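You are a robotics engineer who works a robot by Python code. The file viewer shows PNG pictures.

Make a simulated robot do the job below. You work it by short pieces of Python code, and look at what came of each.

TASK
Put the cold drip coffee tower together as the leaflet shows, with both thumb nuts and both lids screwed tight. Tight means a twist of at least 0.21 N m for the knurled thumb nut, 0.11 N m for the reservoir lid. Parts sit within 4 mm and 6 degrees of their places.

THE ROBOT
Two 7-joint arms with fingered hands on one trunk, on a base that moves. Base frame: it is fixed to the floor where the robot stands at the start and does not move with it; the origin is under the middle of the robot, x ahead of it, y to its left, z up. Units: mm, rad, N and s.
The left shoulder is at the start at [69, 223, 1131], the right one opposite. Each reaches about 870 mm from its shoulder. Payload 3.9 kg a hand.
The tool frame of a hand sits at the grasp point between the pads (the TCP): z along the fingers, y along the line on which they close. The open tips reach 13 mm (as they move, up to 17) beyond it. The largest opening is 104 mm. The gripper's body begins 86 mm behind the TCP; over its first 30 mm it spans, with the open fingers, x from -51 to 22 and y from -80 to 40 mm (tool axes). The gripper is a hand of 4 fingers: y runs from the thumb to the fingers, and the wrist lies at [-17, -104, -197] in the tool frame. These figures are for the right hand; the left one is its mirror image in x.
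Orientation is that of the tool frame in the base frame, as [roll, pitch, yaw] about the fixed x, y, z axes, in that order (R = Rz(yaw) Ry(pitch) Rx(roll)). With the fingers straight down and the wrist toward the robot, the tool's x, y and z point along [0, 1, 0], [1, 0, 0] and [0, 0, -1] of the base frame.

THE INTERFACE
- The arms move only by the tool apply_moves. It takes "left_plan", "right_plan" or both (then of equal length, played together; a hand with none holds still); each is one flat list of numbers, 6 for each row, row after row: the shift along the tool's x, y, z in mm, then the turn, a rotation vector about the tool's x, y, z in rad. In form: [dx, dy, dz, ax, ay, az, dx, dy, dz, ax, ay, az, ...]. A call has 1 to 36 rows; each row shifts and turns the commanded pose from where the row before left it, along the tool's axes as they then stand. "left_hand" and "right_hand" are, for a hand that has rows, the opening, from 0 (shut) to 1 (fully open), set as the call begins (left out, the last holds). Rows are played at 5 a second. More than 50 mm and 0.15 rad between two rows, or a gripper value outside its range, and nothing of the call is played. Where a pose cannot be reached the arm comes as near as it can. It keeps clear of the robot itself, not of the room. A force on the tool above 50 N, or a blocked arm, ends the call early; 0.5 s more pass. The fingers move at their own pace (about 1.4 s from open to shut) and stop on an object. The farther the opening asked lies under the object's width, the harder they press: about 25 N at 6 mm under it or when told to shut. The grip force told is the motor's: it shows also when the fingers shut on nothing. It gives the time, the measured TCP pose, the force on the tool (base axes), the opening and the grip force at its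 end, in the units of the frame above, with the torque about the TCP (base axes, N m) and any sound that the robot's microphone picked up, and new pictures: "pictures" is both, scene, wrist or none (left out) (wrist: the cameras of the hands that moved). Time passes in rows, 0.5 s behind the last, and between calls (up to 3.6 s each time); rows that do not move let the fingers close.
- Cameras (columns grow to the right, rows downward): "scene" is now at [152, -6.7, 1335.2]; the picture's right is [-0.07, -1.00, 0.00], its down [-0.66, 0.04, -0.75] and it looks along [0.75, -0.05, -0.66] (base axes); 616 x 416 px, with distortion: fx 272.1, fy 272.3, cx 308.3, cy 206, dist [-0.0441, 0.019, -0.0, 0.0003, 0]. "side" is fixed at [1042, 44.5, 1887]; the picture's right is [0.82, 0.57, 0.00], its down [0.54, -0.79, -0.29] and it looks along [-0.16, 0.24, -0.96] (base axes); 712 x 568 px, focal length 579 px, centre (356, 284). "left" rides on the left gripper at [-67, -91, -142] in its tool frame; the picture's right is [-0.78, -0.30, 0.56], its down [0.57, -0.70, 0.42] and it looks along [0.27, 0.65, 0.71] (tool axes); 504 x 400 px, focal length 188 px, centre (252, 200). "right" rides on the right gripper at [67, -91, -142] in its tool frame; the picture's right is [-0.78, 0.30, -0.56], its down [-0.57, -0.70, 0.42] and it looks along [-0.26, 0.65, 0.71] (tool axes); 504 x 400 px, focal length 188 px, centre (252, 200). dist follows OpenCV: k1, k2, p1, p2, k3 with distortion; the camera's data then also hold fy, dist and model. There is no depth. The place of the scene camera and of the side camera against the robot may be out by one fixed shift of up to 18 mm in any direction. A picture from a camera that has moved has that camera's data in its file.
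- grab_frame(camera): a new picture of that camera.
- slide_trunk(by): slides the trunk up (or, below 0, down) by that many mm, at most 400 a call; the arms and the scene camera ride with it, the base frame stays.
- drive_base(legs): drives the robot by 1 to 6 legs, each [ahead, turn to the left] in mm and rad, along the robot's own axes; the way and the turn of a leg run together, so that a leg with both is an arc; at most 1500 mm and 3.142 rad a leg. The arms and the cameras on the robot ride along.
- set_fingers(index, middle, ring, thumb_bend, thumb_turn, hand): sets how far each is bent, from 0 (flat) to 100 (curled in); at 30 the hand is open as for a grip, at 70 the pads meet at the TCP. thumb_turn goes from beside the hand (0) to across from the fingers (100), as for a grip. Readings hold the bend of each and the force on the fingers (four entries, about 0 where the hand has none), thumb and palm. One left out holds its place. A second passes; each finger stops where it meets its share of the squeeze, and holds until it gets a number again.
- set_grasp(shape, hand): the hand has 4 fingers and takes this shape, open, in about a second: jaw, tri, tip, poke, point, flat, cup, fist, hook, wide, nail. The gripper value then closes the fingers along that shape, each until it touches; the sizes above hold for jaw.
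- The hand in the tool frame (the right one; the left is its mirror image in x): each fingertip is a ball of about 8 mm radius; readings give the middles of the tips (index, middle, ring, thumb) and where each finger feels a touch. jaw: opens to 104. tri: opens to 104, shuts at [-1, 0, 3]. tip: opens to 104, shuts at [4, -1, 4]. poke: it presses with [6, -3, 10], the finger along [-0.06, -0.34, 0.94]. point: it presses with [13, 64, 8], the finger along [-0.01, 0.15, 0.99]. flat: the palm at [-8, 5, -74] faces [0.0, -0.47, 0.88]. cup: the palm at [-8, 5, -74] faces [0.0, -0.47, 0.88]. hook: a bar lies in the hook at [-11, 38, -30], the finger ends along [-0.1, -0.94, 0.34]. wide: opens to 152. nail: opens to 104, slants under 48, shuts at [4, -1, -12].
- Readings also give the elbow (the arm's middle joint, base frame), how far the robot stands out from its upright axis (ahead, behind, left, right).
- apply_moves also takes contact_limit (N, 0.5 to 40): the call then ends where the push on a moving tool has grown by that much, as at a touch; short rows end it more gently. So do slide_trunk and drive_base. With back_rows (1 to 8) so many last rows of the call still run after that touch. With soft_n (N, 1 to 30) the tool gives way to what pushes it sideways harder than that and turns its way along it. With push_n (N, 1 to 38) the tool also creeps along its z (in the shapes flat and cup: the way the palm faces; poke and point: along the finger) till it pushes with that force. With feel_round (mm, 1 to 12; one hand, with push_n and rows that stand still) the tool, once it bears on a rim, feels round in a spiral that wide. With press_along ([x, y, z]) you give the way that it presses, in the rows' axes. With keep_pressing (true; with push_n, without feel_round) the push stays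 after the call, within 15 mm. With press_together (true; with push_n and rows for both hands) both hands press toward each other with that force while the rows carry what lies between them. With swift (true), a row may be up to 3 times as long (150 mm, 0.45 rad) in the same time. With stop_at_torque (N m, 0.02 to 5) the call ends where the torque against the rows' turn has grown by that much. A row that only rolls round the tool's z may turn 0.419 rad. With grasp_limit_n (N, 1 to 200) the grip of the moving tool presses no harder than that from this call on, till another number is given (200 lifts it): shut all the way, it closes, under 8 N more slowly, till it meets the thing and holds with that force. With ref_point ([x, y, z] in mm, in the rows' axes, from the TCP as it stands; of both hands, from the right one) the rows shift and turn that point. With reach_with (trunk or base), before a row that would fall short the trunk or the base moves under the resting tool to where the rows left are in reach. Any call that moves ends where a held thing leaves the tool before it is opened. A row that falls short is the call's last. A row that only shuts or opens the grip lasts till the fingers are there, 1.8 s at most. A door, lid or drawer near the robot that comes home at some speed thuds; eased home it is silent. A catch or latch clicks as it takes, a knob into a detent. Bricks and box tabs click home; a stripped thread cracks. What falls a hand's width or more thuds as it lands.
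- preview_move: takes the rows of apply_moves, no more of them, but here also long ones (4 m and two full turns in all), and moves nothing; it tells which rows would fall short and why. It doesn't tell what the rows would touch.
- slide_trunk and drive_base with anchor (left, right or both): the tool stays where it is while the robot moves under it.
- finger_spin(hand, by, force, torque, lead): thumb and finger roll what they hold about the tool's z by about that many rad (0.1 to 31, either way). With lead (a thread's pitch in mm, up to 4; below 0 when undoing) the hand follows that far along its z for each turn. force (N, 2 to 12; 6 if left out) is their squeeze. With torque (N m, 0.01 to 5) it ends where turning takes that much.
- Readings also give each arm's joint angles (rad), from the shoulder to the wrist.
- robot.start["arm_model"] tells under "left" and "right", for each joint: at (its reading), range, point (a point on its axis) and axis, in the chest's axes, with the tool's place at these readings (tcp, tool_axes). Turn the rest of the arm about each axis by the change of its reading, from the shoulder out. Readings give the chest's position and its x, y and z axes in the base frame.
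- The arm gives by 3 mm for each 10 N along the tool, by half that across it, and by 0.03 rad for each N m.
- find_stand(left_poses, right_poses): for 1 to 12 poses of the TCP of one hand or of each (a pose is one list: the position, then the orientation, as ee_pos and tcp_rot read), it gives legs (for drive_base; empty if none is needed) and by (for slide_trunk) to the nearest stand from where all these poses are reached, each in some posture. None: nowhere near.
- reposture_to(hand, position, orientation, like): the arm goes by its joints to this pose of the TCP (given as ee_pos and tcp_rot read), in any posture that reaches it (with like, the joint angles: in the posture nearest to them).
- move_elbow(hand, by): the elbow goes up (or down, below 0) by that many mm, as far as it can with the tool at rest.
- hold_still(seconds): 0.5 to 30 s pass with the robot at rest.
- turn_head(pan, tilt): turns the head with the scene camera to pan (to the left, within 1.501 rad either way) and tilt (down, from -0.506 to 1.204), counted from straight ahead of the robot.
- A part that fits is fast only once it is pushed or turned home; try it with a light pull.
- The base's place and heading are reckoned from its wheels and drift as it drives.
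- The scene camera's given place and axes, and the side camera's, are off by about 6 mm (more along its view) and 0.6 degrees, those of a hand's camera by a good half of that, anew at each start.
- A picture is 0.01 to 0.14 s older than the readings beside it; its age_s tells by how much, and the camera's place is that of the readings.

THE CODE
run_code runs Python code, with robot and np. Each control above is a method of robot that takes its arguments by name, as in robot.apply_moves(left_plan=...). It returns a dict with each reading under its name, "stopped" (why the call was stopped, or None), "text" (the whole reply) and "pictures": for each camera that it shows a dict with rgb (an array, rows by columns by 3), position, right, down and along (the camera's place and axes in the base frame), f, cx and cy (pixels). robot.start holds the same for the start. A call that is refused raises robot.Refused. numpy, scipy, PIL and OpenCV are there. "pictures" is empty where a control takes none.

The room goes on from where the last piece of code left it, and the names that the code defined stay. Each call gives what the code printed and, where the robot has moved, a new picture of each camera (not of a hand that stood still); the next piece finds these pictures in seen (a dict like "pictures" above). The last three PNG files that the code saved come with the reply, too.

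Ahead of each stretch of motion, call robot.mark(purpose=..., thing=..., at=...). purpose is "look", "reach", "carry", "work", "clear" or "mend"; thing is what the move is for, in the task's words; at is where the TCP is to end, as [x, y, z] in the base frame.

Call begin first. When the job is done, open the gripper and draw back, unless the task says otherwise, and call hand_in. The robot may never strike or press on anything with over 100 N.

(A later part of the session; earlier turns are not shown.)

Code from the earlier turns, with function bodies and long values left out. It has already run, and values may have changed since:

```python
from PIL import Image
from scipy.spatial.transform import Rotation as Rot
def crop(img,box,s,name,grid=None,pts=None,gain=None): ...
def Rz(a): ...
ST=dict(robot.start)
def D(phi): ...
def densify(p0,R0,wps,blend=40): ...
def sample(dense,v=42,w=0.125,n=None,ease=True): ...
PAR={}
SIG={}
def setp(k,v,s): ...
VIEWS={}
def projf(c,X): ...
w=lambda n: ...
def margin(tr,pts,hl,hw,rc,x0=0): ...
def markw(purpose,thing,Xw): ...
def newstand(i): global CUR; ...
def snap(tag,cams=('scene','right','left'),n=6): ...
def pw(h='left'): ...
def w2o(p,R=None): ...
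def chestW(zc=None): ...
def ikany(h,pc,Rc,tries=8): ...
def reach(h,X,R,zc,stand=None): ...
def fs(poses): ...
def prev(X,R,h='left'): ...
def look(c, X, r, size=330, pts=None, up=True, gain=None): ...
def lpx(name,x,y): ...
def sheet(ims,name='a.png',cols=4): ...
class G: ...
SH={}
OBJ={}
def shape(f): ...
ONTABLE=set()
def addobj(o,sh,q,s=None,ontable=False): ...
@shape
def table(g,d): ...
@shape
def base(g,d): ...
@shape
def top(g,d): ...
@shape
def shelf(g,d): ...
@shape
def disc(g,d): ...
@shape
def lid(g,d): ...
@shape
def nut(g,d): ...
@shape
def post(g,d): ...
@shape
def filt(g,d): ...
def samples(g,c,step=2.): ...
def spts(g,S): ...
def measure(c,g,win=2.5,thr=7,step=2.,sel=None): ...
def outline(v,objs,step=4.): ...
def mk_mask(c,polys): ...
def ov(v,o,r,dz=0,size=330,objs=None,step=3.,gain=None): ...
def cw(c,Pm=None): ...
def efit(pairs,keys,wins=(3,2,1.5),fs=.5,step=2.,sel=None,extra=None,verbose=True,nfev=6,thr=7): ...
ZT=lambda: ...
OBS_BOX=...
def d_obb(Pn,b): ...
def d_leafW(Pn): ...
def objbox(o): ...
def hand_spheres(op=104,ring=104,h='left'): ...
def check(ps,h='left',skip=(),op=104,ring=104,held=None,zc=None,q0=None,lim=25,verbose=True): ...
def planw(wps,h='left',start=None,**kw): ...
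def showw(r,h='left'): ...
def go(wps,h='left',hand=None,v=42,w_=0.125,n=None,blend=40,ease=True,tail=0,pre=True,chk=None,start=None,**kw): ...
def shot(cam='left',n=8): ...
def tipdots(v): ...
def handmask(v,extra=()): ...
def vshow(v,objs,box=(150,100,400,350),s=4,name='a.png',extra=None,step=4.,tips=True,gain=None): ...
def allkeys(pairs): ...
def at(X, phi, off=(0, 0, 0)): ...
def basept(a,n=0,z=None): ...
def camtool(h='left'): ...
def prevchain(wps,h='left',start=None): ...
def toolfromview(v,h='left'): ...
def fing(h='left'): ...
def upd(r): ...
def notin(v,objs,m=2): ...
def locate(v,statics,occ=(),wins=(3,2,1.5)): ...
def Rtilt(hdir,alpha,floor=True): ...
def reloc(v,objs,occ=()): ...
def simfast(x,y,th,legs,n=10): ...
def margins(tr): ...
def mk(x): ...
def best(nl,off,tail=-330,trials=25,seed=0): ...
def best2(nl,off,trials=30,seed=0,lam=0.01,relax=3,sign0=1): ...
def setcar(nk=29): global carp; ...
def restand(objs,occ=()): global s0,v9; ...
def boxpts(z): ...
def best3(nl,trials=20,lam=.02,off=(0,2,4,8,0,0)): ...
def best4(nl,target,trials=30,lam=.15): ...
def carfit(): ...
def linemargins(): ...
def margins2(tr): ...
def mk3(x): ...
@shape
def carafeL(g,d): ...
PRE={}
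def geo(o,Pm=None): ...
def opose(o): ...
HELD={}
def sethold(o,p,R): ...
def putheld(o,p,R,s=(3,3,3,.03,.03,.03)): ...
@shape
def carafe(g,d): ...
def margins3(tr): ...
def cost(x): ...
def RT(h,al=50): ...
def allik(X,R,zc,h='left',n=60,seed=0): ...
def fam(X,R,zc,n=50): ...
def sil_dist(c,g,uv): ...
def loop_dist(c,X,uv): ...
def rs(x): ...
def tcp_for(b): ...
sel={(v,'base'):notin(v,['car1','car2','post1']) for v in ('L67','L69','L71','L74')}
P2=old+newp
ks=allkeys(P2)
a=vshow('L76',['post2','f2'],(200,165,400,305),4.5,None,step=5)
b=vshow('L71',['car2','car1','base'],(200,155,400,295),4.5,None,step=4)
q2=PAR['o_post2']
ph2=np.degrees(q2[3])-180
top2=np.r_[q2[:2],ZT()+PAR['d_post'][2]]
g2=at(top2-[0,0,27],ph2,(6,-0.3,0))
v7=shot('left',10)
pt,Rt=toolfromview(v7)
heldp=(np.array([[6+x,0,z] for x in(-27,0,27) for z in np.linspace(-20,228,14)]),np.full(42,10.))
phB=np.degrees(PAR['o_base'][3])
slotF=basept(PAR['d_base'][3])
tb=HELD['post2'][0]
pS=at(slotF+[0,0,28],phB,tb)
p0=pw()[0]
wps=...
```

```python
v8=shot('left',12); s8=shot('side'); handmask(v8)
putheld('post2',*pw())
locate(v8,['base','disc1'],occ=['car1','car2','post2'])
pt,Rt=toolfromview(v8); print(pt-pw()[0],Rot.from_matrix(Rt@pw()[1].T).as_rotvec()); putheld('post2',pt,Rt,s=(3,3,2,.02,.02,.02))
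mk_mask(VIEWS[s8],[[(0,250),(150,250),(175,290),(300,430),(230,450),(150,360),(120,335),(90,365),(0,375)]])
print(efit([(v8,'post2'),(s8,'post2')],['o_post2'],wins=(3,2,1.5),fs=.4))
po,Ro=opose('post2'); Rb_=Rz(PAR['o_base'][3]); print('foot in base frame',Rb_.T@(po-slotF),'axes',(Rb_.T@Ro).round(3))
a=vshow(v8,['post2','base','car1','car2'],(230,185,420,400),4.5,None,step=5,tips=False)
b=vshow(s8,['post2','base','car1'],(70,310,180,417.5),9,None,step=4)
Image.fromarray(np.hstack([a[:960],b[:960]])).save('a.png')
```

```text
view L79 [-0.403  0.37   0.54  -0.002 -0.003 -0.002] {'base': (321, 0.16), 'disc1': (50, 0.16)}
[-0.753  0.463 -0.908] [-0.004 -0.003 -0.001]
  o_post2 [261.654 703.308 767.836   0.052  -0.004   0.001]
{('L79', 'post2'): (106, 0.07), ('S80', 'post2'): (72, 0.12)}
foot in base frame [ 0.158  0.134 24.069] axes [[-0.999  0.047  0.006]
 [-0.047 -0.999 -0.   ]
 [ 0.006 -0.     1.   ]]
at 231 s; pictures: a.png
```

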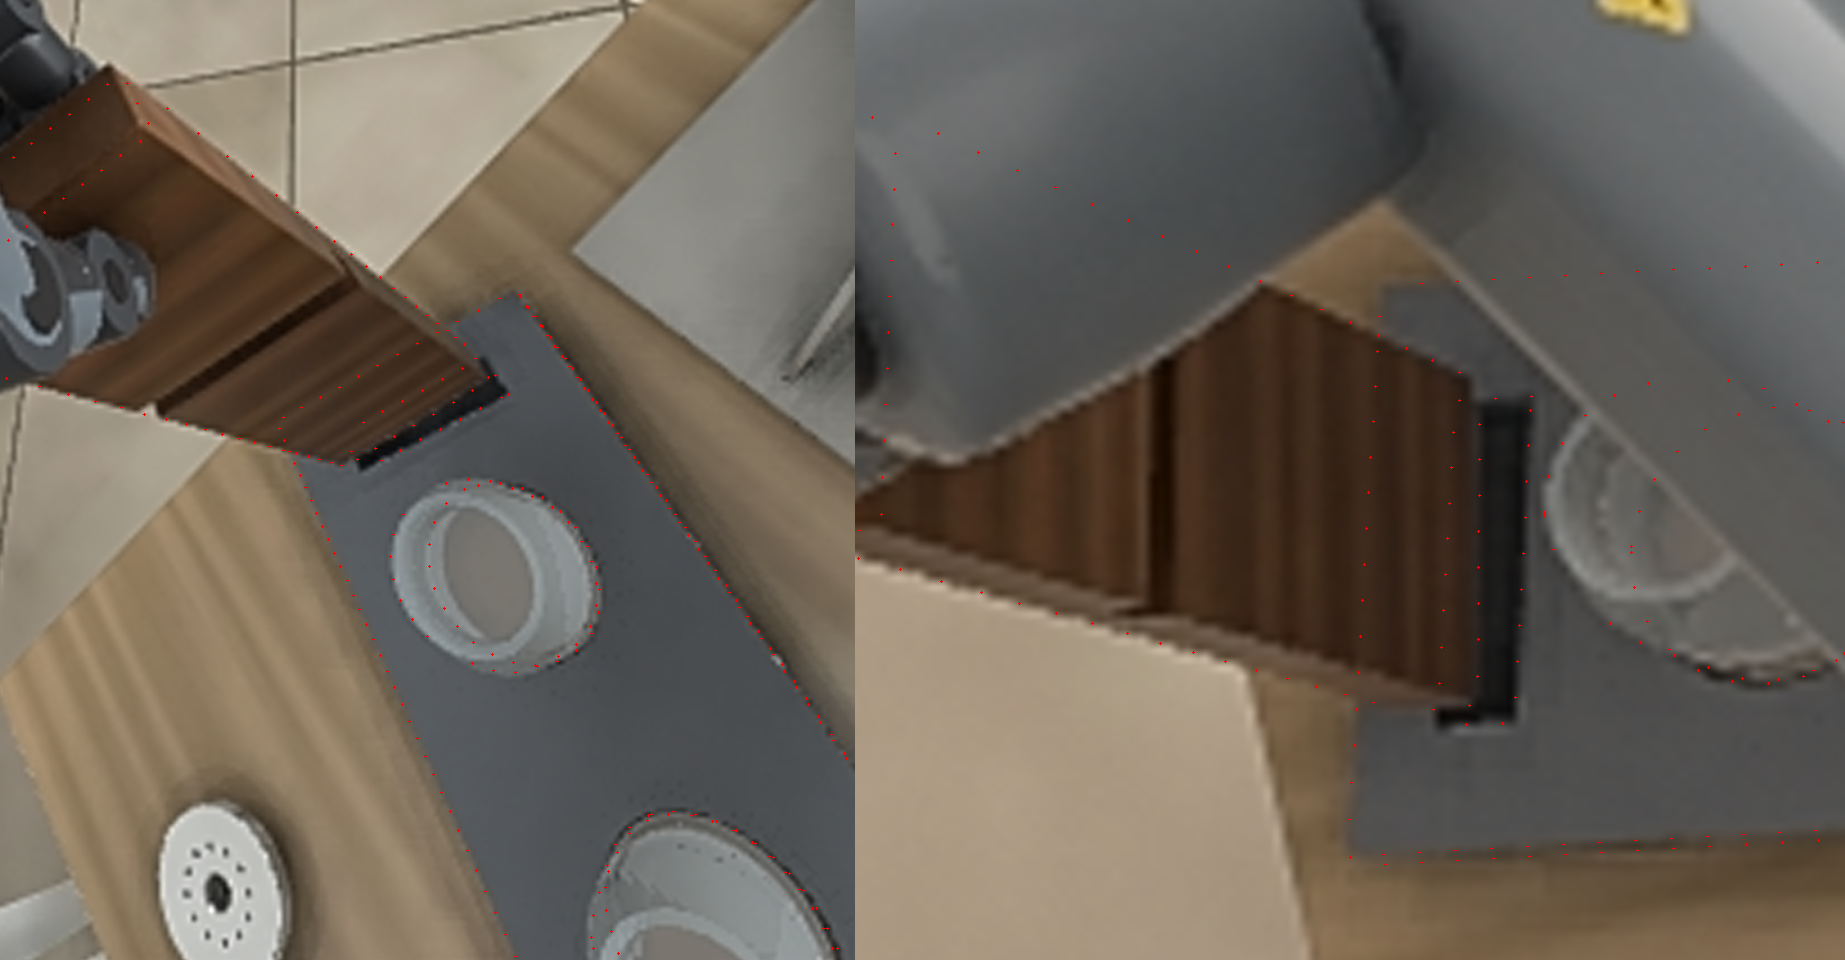

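```python
def corners(o,Pm,idx): return geo(o,Pm).X[idx]
PAR['o_post2'][2]=773.3; SIG['o_post2'][0][2]=773.3; SIG['o_post2'][1][2]=0.8
print(projf(w(v8),geo('post2').X[:8]).round(1))
uvc=np.array([(108,65),(137,118)])/4.5+[230,185]
pp=projf(w(v8),geo('post2').X[:4]); idx=[int(np.argmin(np.linalg.norm(pp-u,axis=1))) for u in uvc]; print(idx,uvc)
ex=lambda Pm: np.tile((projf(cw(VIEWS[v8],Pm),corners('post2',Pm,idx))-uvc).ravel(),4)
print(efit([(v8,'post2'),(s8,'post2')],['o_post2'],wins=(3,2,1.5),fs=.4,extra=ex))
po,Ro=opose('post2'); print('foot in base frame',Rb_.T@(po-slotF),'axes',(Rb_.T@Ro).round(3))
a=vshow(v8,['post2','base'],(235,190,355,300),8,None,step=3,tips=False,gain=.7)
b=vshow(s8,['post2','base'],(90,335,160,399),13.75,None,step=3,gain=.7)
Image.fromarray(np.hstack([a[:878],b[:878]])).save('a.png')
```

```text
[[194.2 245. ]
 [196.6 259.9]
 [260.1 211.6]
 [253.4 198.3]
 [301.5 280.5]
 [305.6 288.3]
 [338.2 268.9]
 [332.9 261.3]]
[3, 2] [[254.    199.444]
 [260.444 211.222]]
  o_post2 [261.602 702.681 772.381   0.047  -0.009   0.001]
{('L79', 'post2'): (109, 0.08), ('S80', 'post2'): (72, 0.19)}
foot in base frame [-0.459  0.014 28.614] axes [[-0.999  0.042  0.011]
 [-0.042 -0.999  0.001]
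 [ 0.011  0.     1.   ]]
at 231 s; pictures: a.png
```

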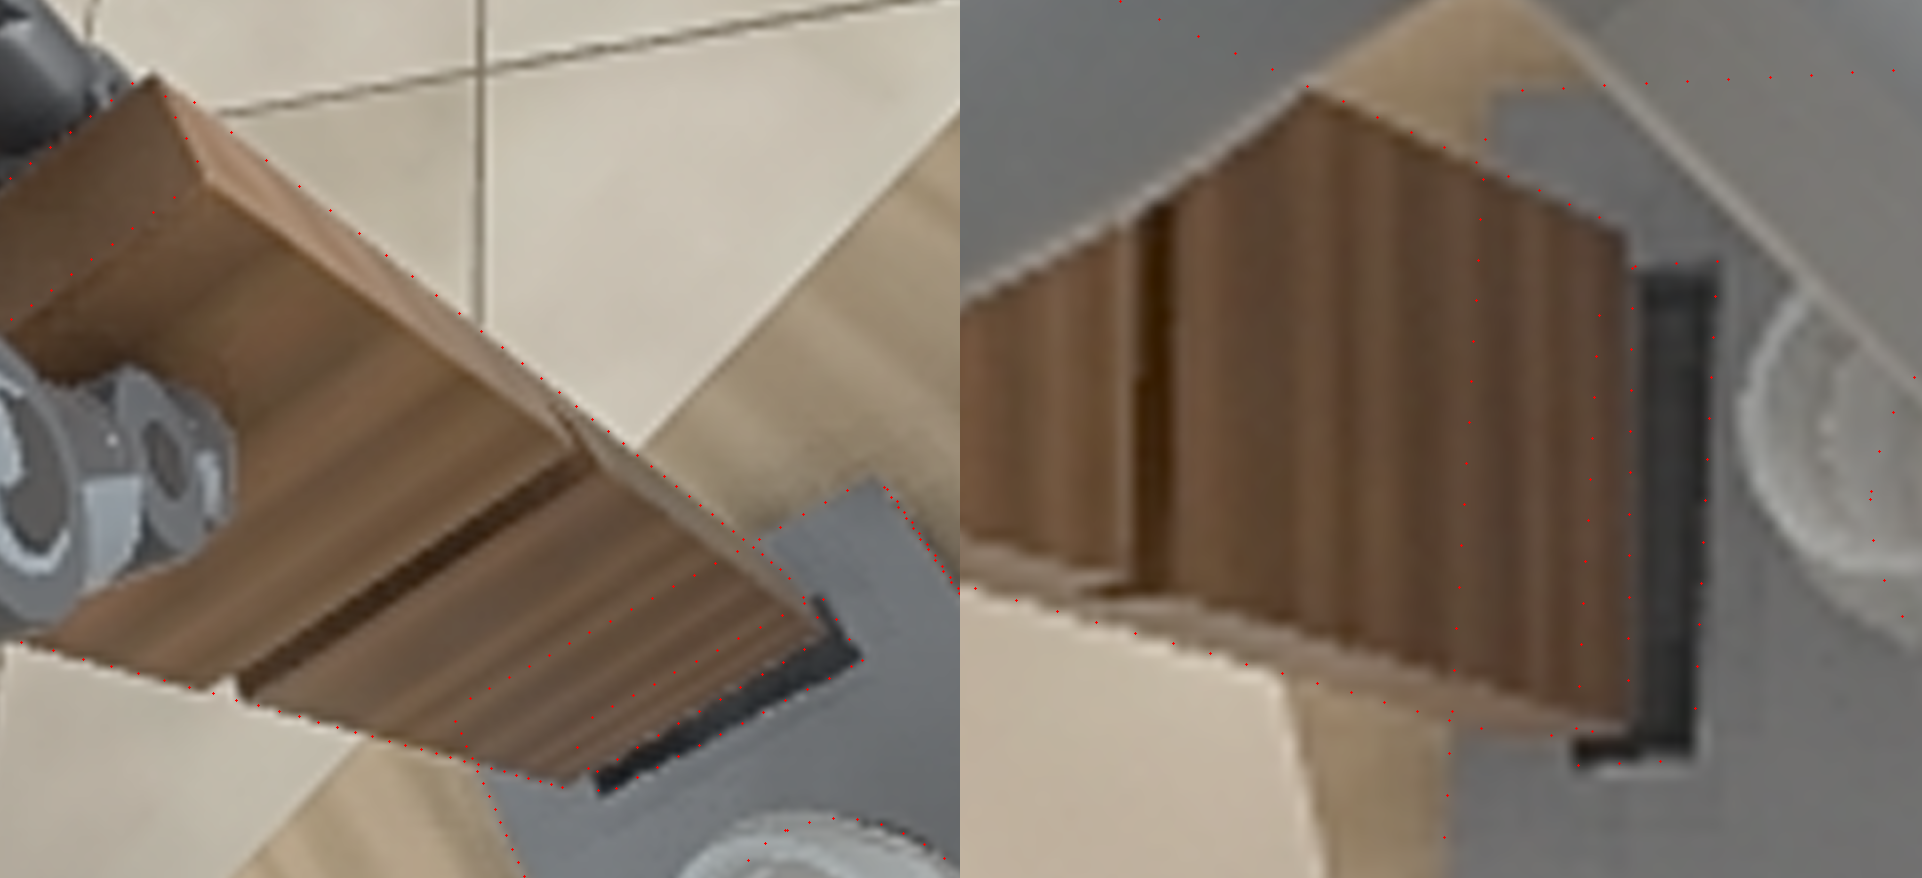

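```python
def servo(po,Ro,targets,pt=None):
    # waypoints for the TCP (in readings) that bring a held thing from (po,Ro) to each (p,R[,blend]); pt: TCP as the camera places it
    p,R=pw(); pt=p if pt is None else pt; out=[]
    for t in targets:
        dR=np.array(t[1])@Ro.T; out.append((p+(dR@(pt-po)+np.array(t[0])-pt),dR@R)+tuple(t[2:]))
    return out
po,Ro=opose('post2'); po=po+Rb_@[0.3,0,0]; Ro=Rot.from_rotvec(Rb_@[0,-0.002,0]).as_matrix()@Ro
Rtg=Rb_@Rz(np.pi)
wps=servo(po,Ro,[(slotF+[0,0,10],Rtg,3),(slotF+[0,0,-24],Rtg)],pt)
markw('carry','post',wps[-1][0]); pb=pw()[0]
r=go(wps,v=4.5,ease=False,contact_limit=4); fing(); print('foot z rel. base top',28.8+pw()[0][2]-pb[2])
```

```text
t 233.7 l p [269.9 702.1 967.4] phi 72.2 tilt [-0.2  0.4] F [-0.1  0.  -2.2] T [-0.01 -0.06 -0.01] w 13.2 gf 18.7 elb [ -41.  377. 1187.] q [-0.31  0.49  0.42  1.57  0.07 -1.04  0.9 ] zc 1429.2
   > stopped in row 12 (left hand): the force on the tool changed by as much as was asked; the commanded pose now lies on the row's line, as far along as the tool got
  tips [[-8.3, 14.3, 4.4], [10.6, 14.2, 2.8], [30.9, 12.4, 0.7], [0.1, -12.7, 1.5]] touch [[-7.5, 8.2, 3.7], [10.6, 7.3, 2.6], [30.6, 6.7, 0.8], [-0.3, -7.6, 2.1]] ff [10.4, 3.2, 3.2, 0.0, 16.8, 0.0] bend [66.0, 66.0, 66.0, 65.0, 100.0]
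foot z rel. base top -13.800000000000068
at 234 s; pictures: scene, left, side
```

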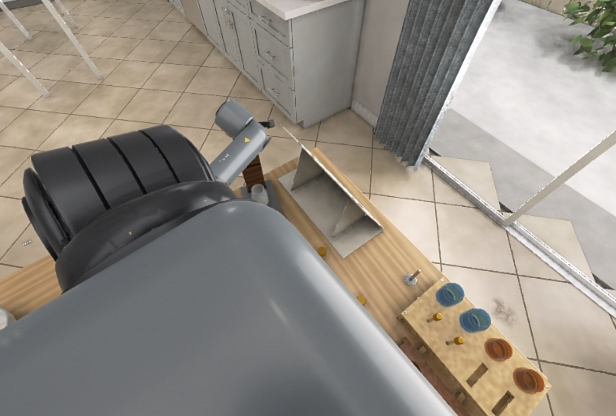

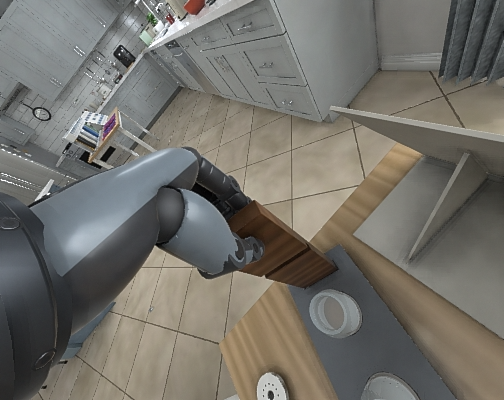

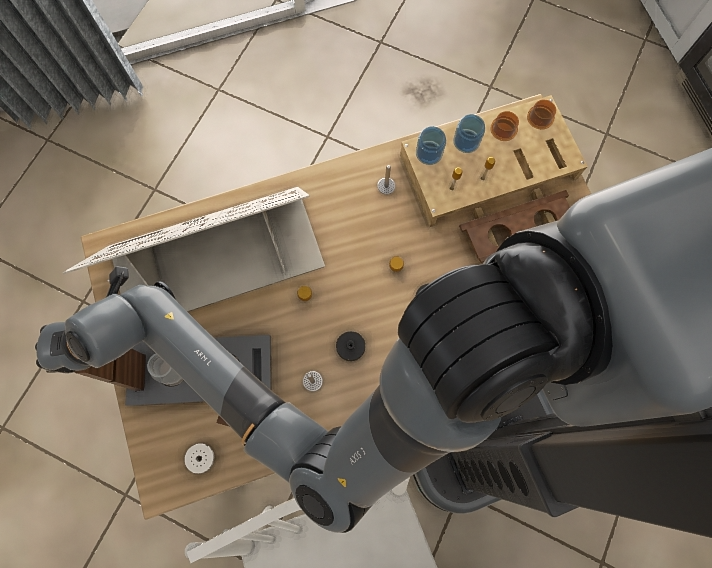

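```python
p0=pw()[0]; markw('work','post',p0-[0,0,3])
r=upd(robot.apply_moves(left_plan=[0.]*6*5,push_n=10)); showw(r); fing(); print('foot z rel. base top',28.8+pw()[0][2]-pb[2])
```

```text
t 234.8 l p [269.8 702.3 967.1] phi 72.1 tilt [0.  0.8] F [-0.9 -0.2  7.4] T [-0.04  0.04 -0.02] w 13.2 gf 19.2 elb [ -41.  377. 1187.] q [-0.3   0.49  0.42  1.56  0.07 -1.03  0.91] zc 1430.3
  tips [[-8.3, 14.3, 4.4], [10.6, 14.2, 2.8], [30.9, 12.4, 0.7], [0.1, -12.7, 1.5]] touch [[-7.7, 9.4, 3.6], [10.7, 8.3, 3.3], [30.3, 7.7, 1.1], [0.5, -8.5, 2.4]] ff [10.8, 3.6, 3.1, 0.0, 17.9, 0.0] bend [66.0, 67.0, 66.0, 65.0, 100.0]
foot z rel. base top -14.100000000000023
at 235 s; pictures: scene, side
```

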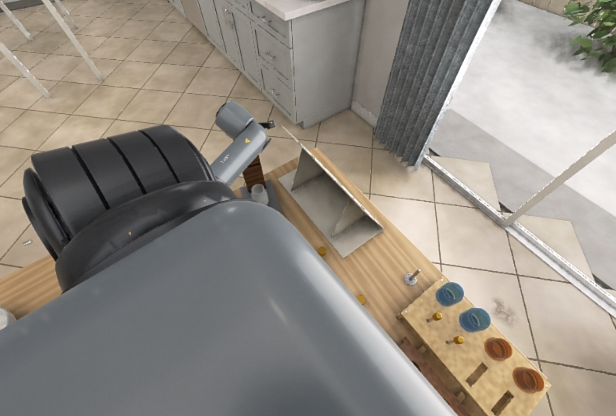

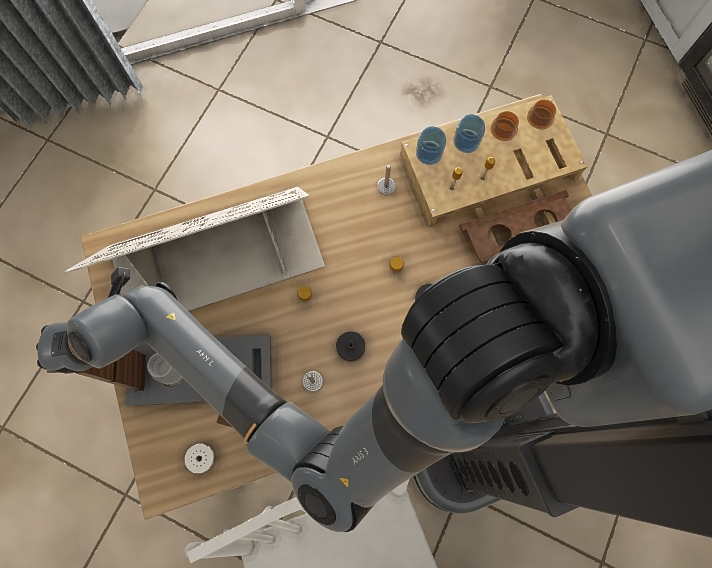

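```python
def rectpts(a0,a1,n0,n1,z,k=12):
    c=[basept(a0,n0,z),basept(a1,n0,z),basept(a1,n1,z),basept(a0,n1,z)]
    return np.vstack([np.linspace(c[i],c[(i+1)%4],k if i%2 else 4) for i in range(4)])
zt=ZT()+PAR['d_base'][2]; ims=[]
for v in ('L67','L69','L74'):
    c=w(v); uv=projf(c,basept(-114))[0]; x0,y0=int(uv[0]-30),int(uv[1]-48)
    im=np.clip(np.asarray(VIEWS[v]['rgb'],float)*3.5,0,255)
    ims.append(crop(im,(x0,y0,x0+60,y0+96),10,None,pts=projf(c,np.vstack([rectpts(-122.3,-105.7,-35.4,35.4,zt),rectpts(-122.3,-105.7,-35.4,35.4,zt-13)]))))
Image.fromarray(np.hstack(ims)).save('a.png')
```

```text
at 235 s; pictures: a.png
```

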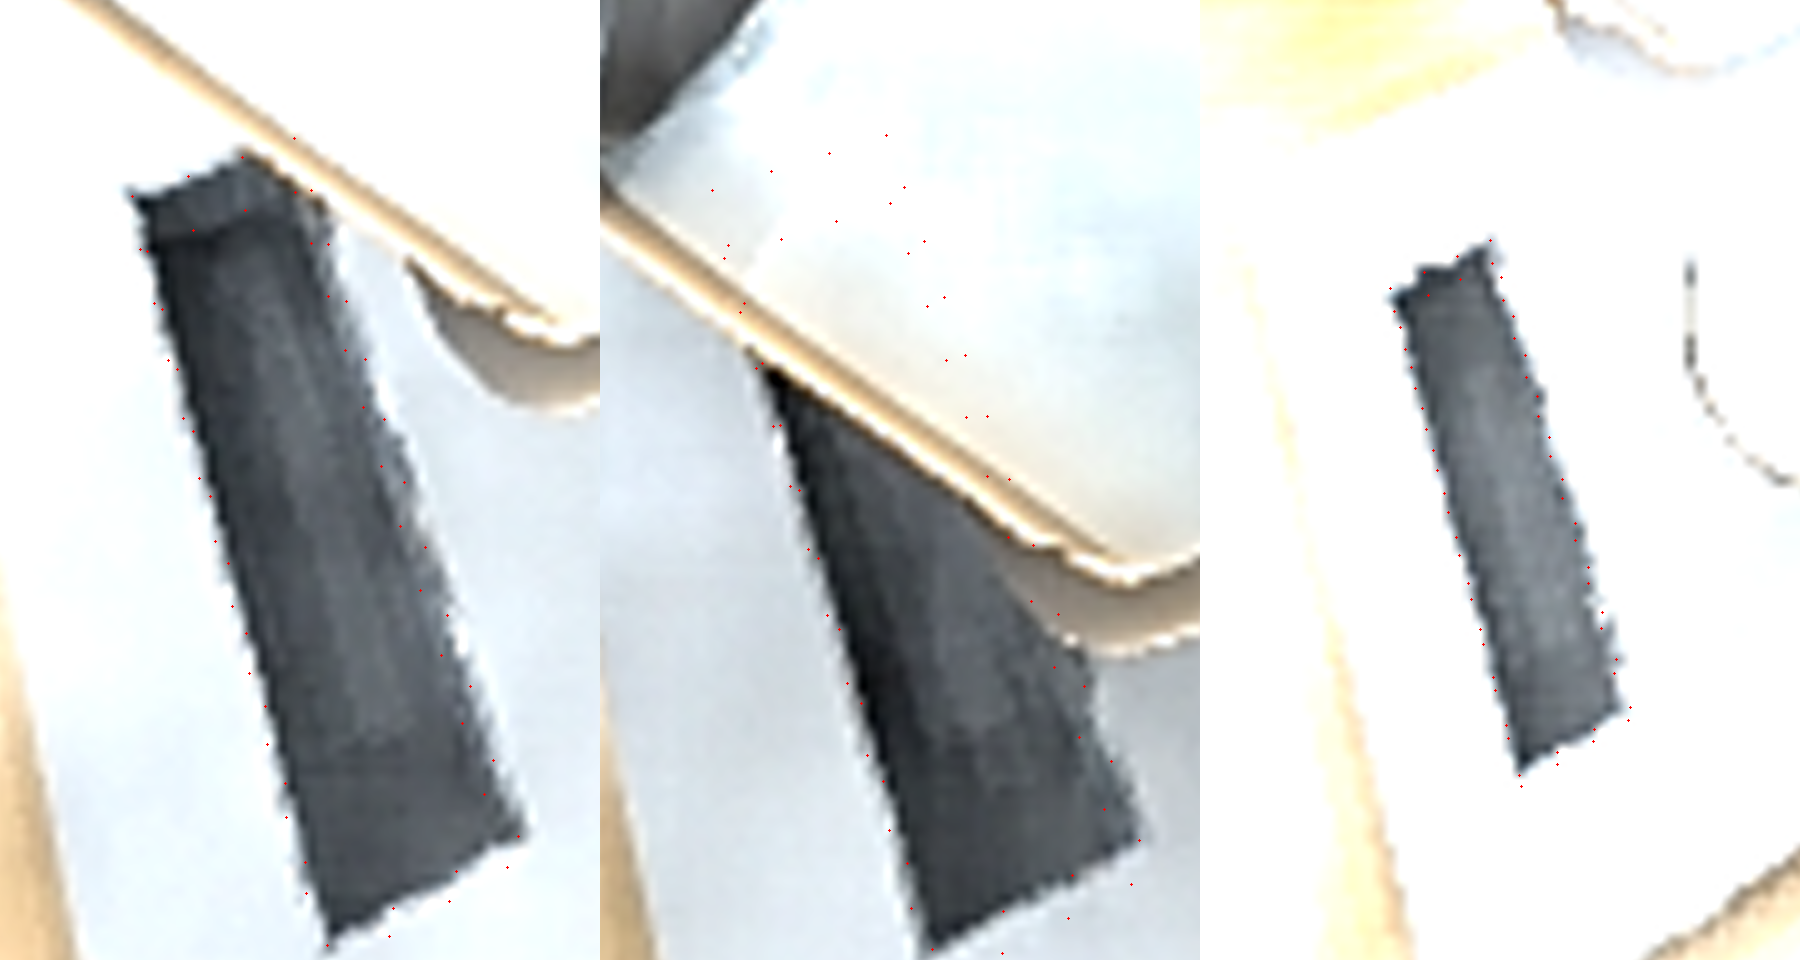

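```python
p0=pw()[0]; markw('work','post',p0)
r=upd(robot.apply_moves(left_plan=[0,0,-2.5,0,0,0, 0,0,-2.0,0,0,0]+[0.]*12)); showw(r); print(pw()[0]-p0, ST.get('left_mean force'))
```

```text
t 235.7 l p [270.  702.1 967.5] phi 72.1 tilt [-0.1  0.5] F [0.4 1.  2. ] T [0.03 0.02 0.01] w 13.2 gf 19.6 elb [ -41.  377. 1187.] q [-0.31  0.49  0.42  1.56  0.07 -1.04  0.9 ] zc 1429.0
[ 0.245 -0.2    0.4  ] [0.36, -0.5, 2.18]
at 236 s; pictures: scene, side
```

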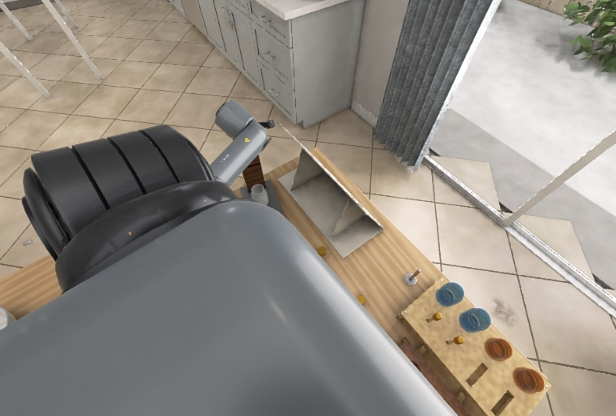

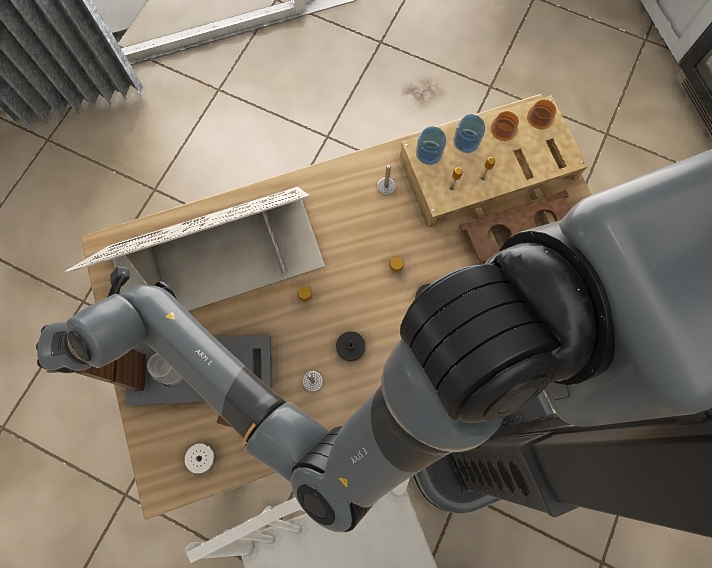

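```python
r=upd(robot.apply_moves(left_plan=[0,0,-2.0,0,0,0, 0,0,-2.0,0,0,0]+[0.]*12)); showw(r); print(pw()[0]-p0, ST.get('left_mean force'))
```

```text
t 236.6 l p [270.4 702.5 967.9] phi 72.1 tilt [-0.2  0.4] F [ 0.2 -0.3 -2. ] T [-0.02 -0.04  0.05] w 12.9 gf 18.2 elb [ -42.  376. 1187.] q [-0.31  0.49  0.42  1.57  0.07 -1.04  0.9 ] zc 1430.0
[0.614 0.153 0.8  ] [0.14, -0.08, -1.94]
at 237 s; pictures: scene, side
```

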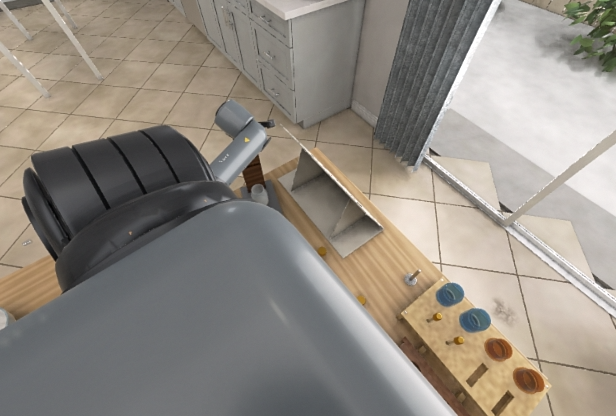

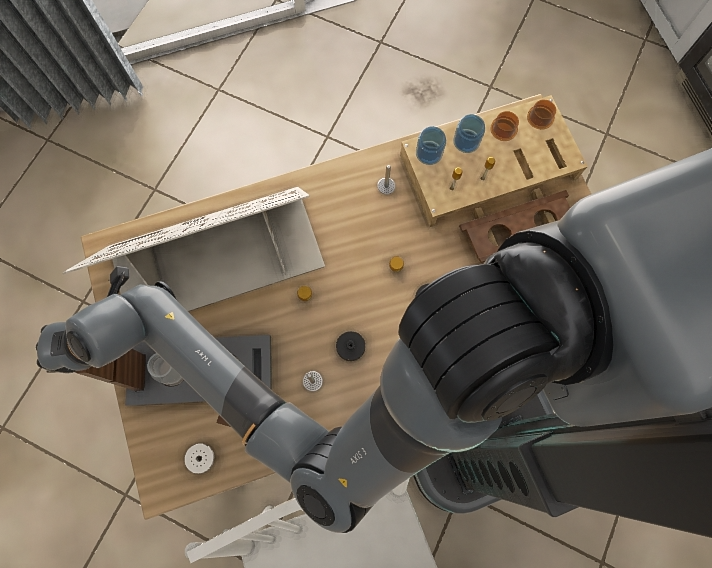

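```python
r=upd(robot.apply_moves(left_plan=[0,0,-3.0,0,0,0]+[0.]*12)); showw(r); print(pw()[0]-p0, ST.get('left_mean force'))
```

```text
t 237.3 l p [268.1 703.5 971.3] phi 71.6 tilt [-0.1  0.4] F [ 1.1 -0.4 -2.1] T [-0.    0.02  0.03] w 12.9 gf 17.9 elb [ -43.  379. 1186.] q [-0.32  0.49  0.42  1.58  0.08 -1.04  0.89] zc 1430.0
[-1.694  1.175  4.2  ] [0.05, -0.19, -1.85]
at 237 s; pictures: scene, left, side
```

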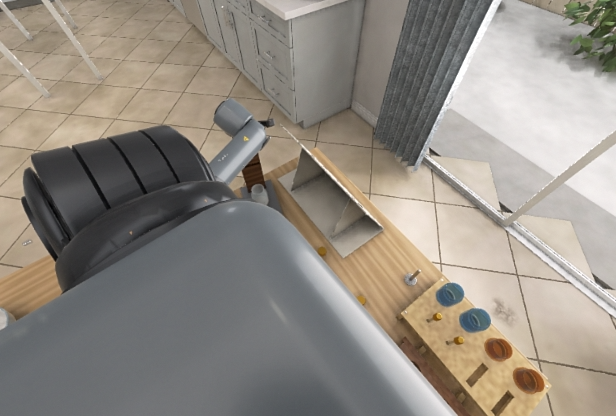

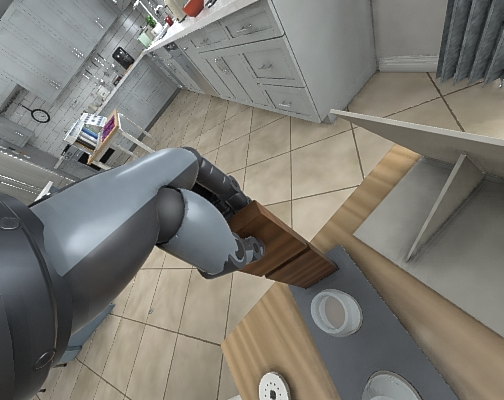

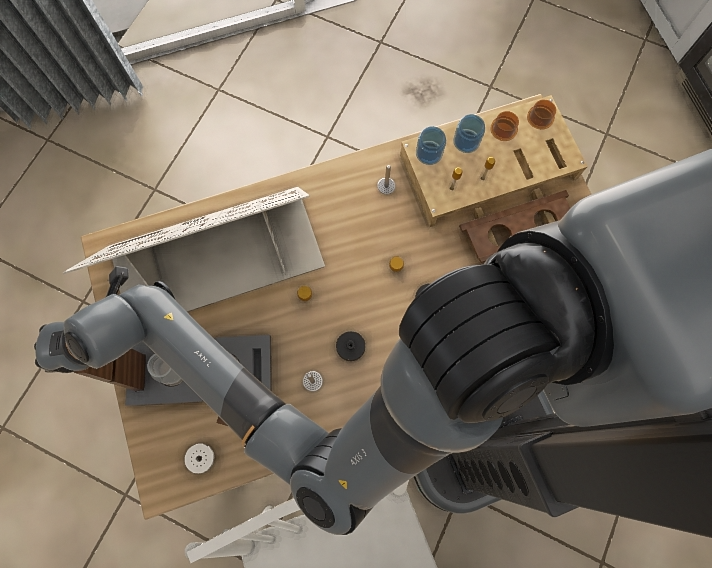

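```python
markw('work','post',p0)
r=upd(robot.apply_moves(left_plan=[0,0,3.0,0,0,0]+[0.]*6*11,push_n=24,grasp_limit_n=30,left_hand=0.05)); showw(r); fing(); print(pw()[0]-p0, ST.get('left_mean force'))
v9=shot('left',10); handmask(v9); s9=shot('side')
locate(v9,['base','disc1'],occ=['car1','car2','post2'])
PRE.pop('post2'); setp('o_post2',np.r_[slotF[:2],slotF[2]-13.3,PAR['o_base'][3]+np.pi,0,0],[1,1,3,.02,.02,.02])
print(efit([(v9,'post2'),(s9,'post2')],['o_post2'],wins=(3,2,1.5),fs=.4,sel={'post2':lambda X,p:X[:,2]>slotF[2]+1}))
po,Ro=opose('post2'); print('foot in base frame',Rb_.T@(po-slotF),'axes',(Rb_.T@Ro).round(3))
vshow(v9,['post2','base'],(235,190,365,310),8,'a.png',step=3,tips=False,gain=.7)
```

```text
t 240.2 l p [270.5 704.6 945. ] phi 71.5 tilt [0.3 1.2] F [-0.1  0.8 16.6] T [-0.01  0.03  0.02] w 11.6 gf 25.0 elb [ -32.  377. 1182.] q [-0.28  0.48  0.4   1.48  0.04 -0.96  0.91] zc 1430.7
  tips [[-7.6, 12.7, 3.4], [10.8, 12.7, 3.1], [30.3, 12.1, 0.1], [0.1, -12.7, 1.5]] touch [[-7.8, 7.9, 3.1], [10.9, 8.5, 3.1], [29.7, 6.7, 0.2], [1.2, -7.8, 1.7]] ff [16.0, 5.9, 3.4, 0.0, 26.0, 0.1] bend [67.0, 67.0, 67.0, 65.0, 100.0]
[  0.715   2.231 -22.1  ] [0.71, -0.71, 12.78]
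  view L81 [-1.397  1.149  0.882 -0.003 -0.003  0.001] {'base': (385, 0.21), 'disc1': (21, 0.17)}
  o_post2 [262.285 703.511 728.945   4.436  -0.006   0.001]
{('L81', 'post2'): (88, 0.06), ('S82', 'post2'): (79, 0.2)}
foot in base frame [  0.525  -0.418 -14.822] axes [[-1.    -0.     0.006]
 [ 0.    -1.     0.   ]
 [ 0.006  0.     1.   ]]
at 240 s; pictures: scene, left, side, a.png
```

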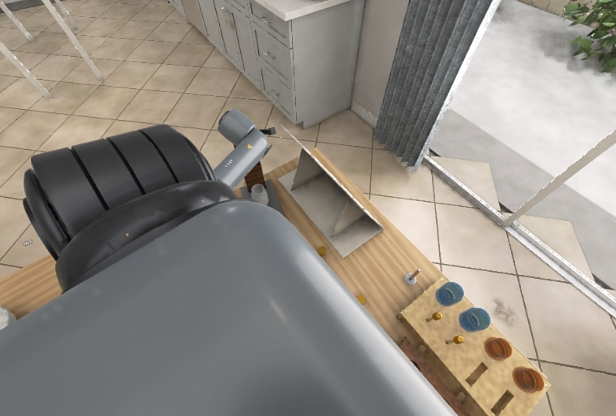

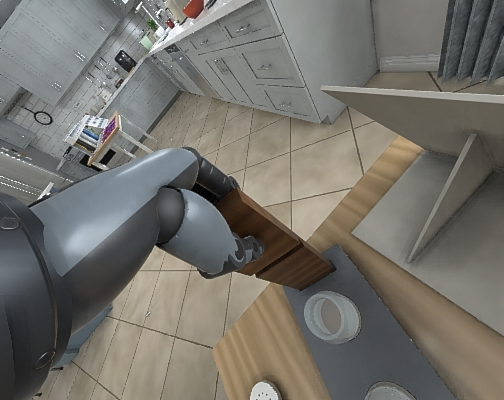

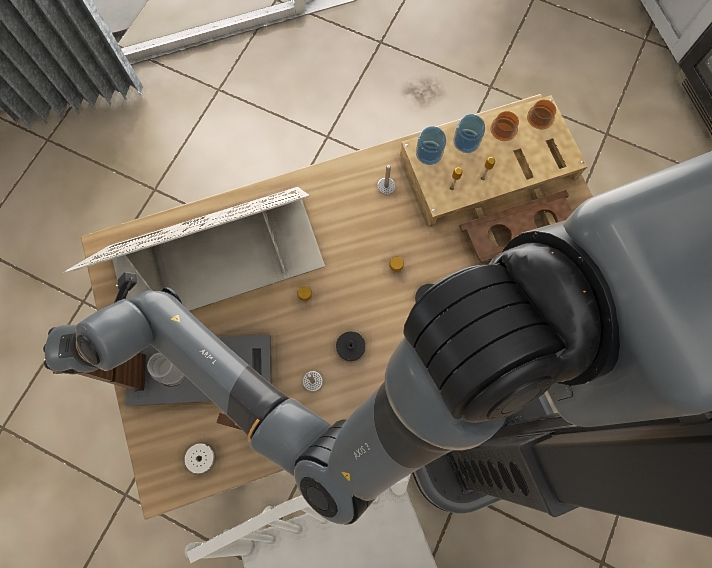

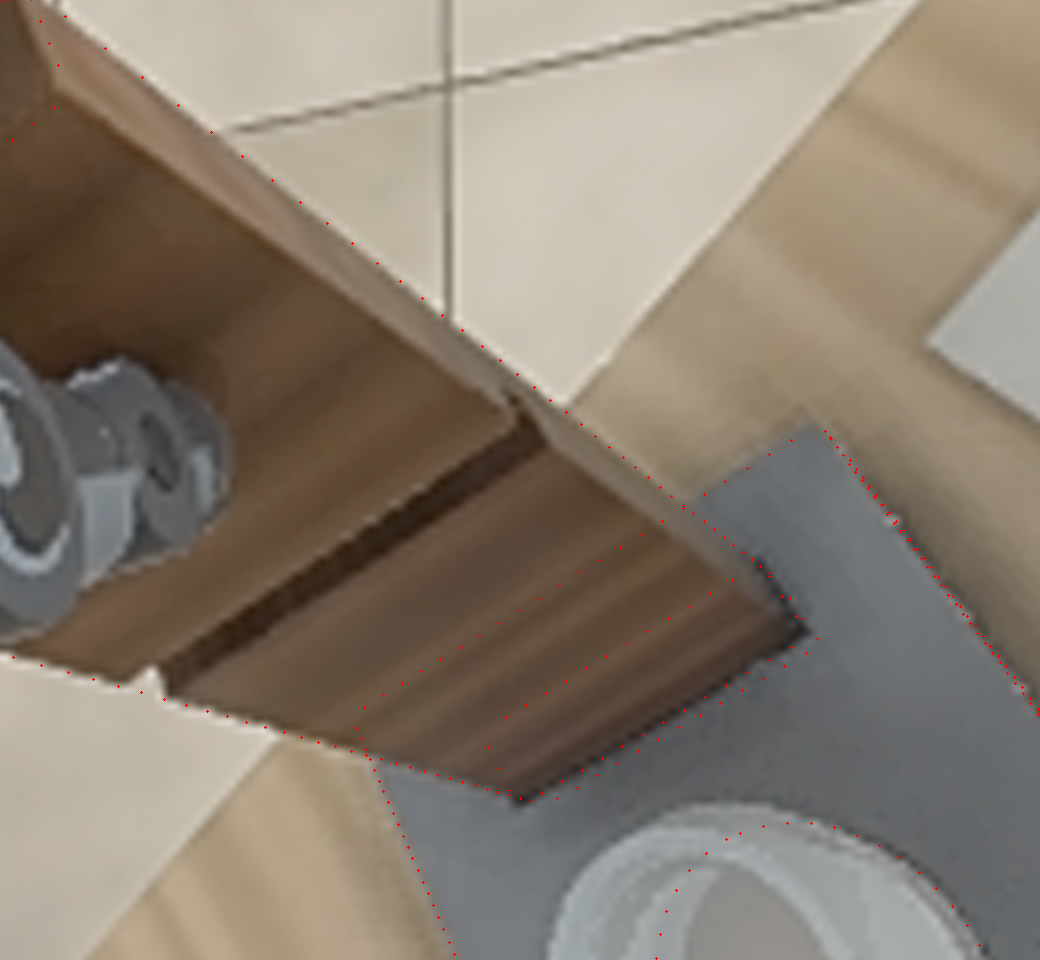

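```python
q1=PAR['o_post1']; ph1=np.degrees(q1[3]); top1=np.r_[q1[:2],ZT()+PAR['d_post'][2]]; print(ph1,top1)
p0,R0=pw(); slotN=basept(-PAR['d_base'][3])
def objbox(o):
    g=G(); SH[OBJ[o]](g,PAR.get('d_'+OBJ[o])); V_=np.vstack(g.V)
    if o in PRE: V_=V_@PRE[o].T
    lo,hi=V_.min(0),V_.max(0); q=PAR['o_'+o].copy()
    if o in ONTABLE: q[2]+=ZT()
    yaw=q[3] if len(q)>3 else 0; return (q[:3]+Rz(yaw)@((lo+hi)/2),(hi-lo)/2,yaw)
for pa,pb_ in ((ph1,phB),(ph1-180,phB-180)):
    g1=at(top1-[0,0,27],pa,(6,-0.3,0)); gN=at(slotN+[0,0,250-14],pb_,(6,0,0))
    wps=[(p0+[0,0,115],R0,30),(g1+[0,0,95],pa,20),(g1,pa,0),(g1+[0,0,65],pa,20),(gN+[0,0,45],pb_,20),(gN,pb_)]
    ps=sample(densify(p0,R0,wps,30),v=40,w=0.14,ease=False); print(pa); check(ps,op=45,ring=45,skip=('post1',),lim=40); prevchain(wps)
```

```text
145.8188359825288 [ 77.803 504.12  985.853]
145.8188359825288
rows 25 ikfail [] q [-0.76  0.16  0.06  2.19 -0.37 -1.19  1.23] elbow [-158.  256. 1206.] near {('hand', 'post2'): (11, 0)}
preview: every row is in reach (of 14)
-34.18116401747119
rows 29 ikfail [] q [-0.53  0.99  0.2   1.82  1.61 -1.63 -2.  ] elbow [ -76.  473. 1295.] near {('hand', 'post2'): (11, 0)}
preview: every row is in reach (of 17)
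at 240 s; pictures: scene, side
```

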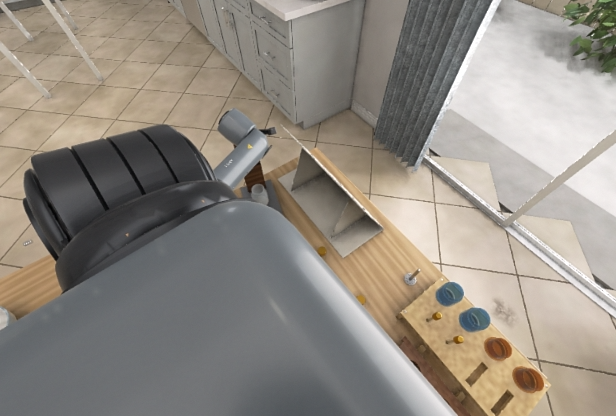

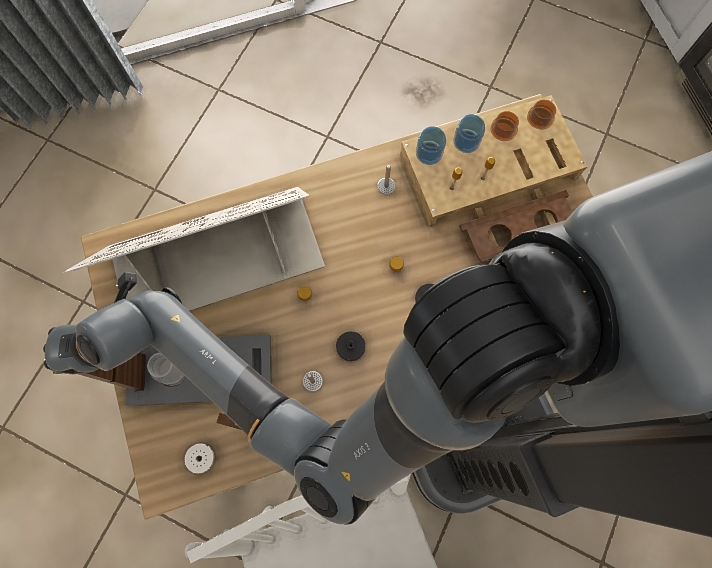

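```python
p0,R0=pw(); markw('clear','post',p0+[0,0,105])
r=upd(robot.apply_moves(left_plan=[0,0,-5.0,0,0,0, 0,0,-4.0,0,0,0])); showw(r)
p0,R0=pw()
r=go([(p0+[0,0,1],R0)],n=2,ease=False,hand=0.45,pre=False)
g1=at(top1-[0,0,27],ph1,(6,-0.3,0)); markw('reach','post',g1); p0,R0=pw()
r=go([(p0+[0,0,110],R0,28),(g1+[15,25,100],ph1-12,25),(g1+[0,0,75],ph1)],v=36,w_=0.14,chk=dict(op=46,ring=46,lim=30))
v10=shot('left',12); handmask(v10); s10=shot('side')
vshow(v10,['post1','disc1','base','post2'],(100,100,504,400),3.5,'a.png',step=6)
```

```text
t 241.0 l p [270.  702.4 946.8] phi 71.8 tilt [0.2 0.7] F [-0.4  0.3  4.7] T [ 0.02 -0.07  0.01] w 11.3 gf 25.0 elb [ -32.  374. 1179.] q [-0.29  0.47  0.41  1.49  0.04 -0.97  0.91] zc 1429.9
t 243.3 l p [269.7 703.  942.6] phi 71.7 tilt [-0.1  0.4] F [-0.1 -0.3 -0.3] T [0.04 0.   0.01] w 47.2 gf 0.1 elb [ -32.  374. 1179.] q [-0.29  0.47  0.41  1.49  0.04 -0.97  0.9 ] zc 1430.1
rows 14 ikfail [] q [-0.51 -0.13  0.43  2.22 -0.52 -1.92  1.75] elbow [ -83.  199. 1164.] near {('hand', 'post2'): (13, 1), ('hand', 'post1'): (24, 13)}
t 246.4 l p [  80.2  509.3 1034. ] phi 145.9 tilt [0.2 0.1] F [-0.3 -0.2  0.4] T [-0.01 -0.01  0.  ] w 47.2 gf 0.0 elb [-134.  254. 1189.] q [-0.67  0.11  0.29  2.26 -0.26 -2.    2.02] zc 1430.6
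at 246 s; pictures: scene, left, side, a.png
```

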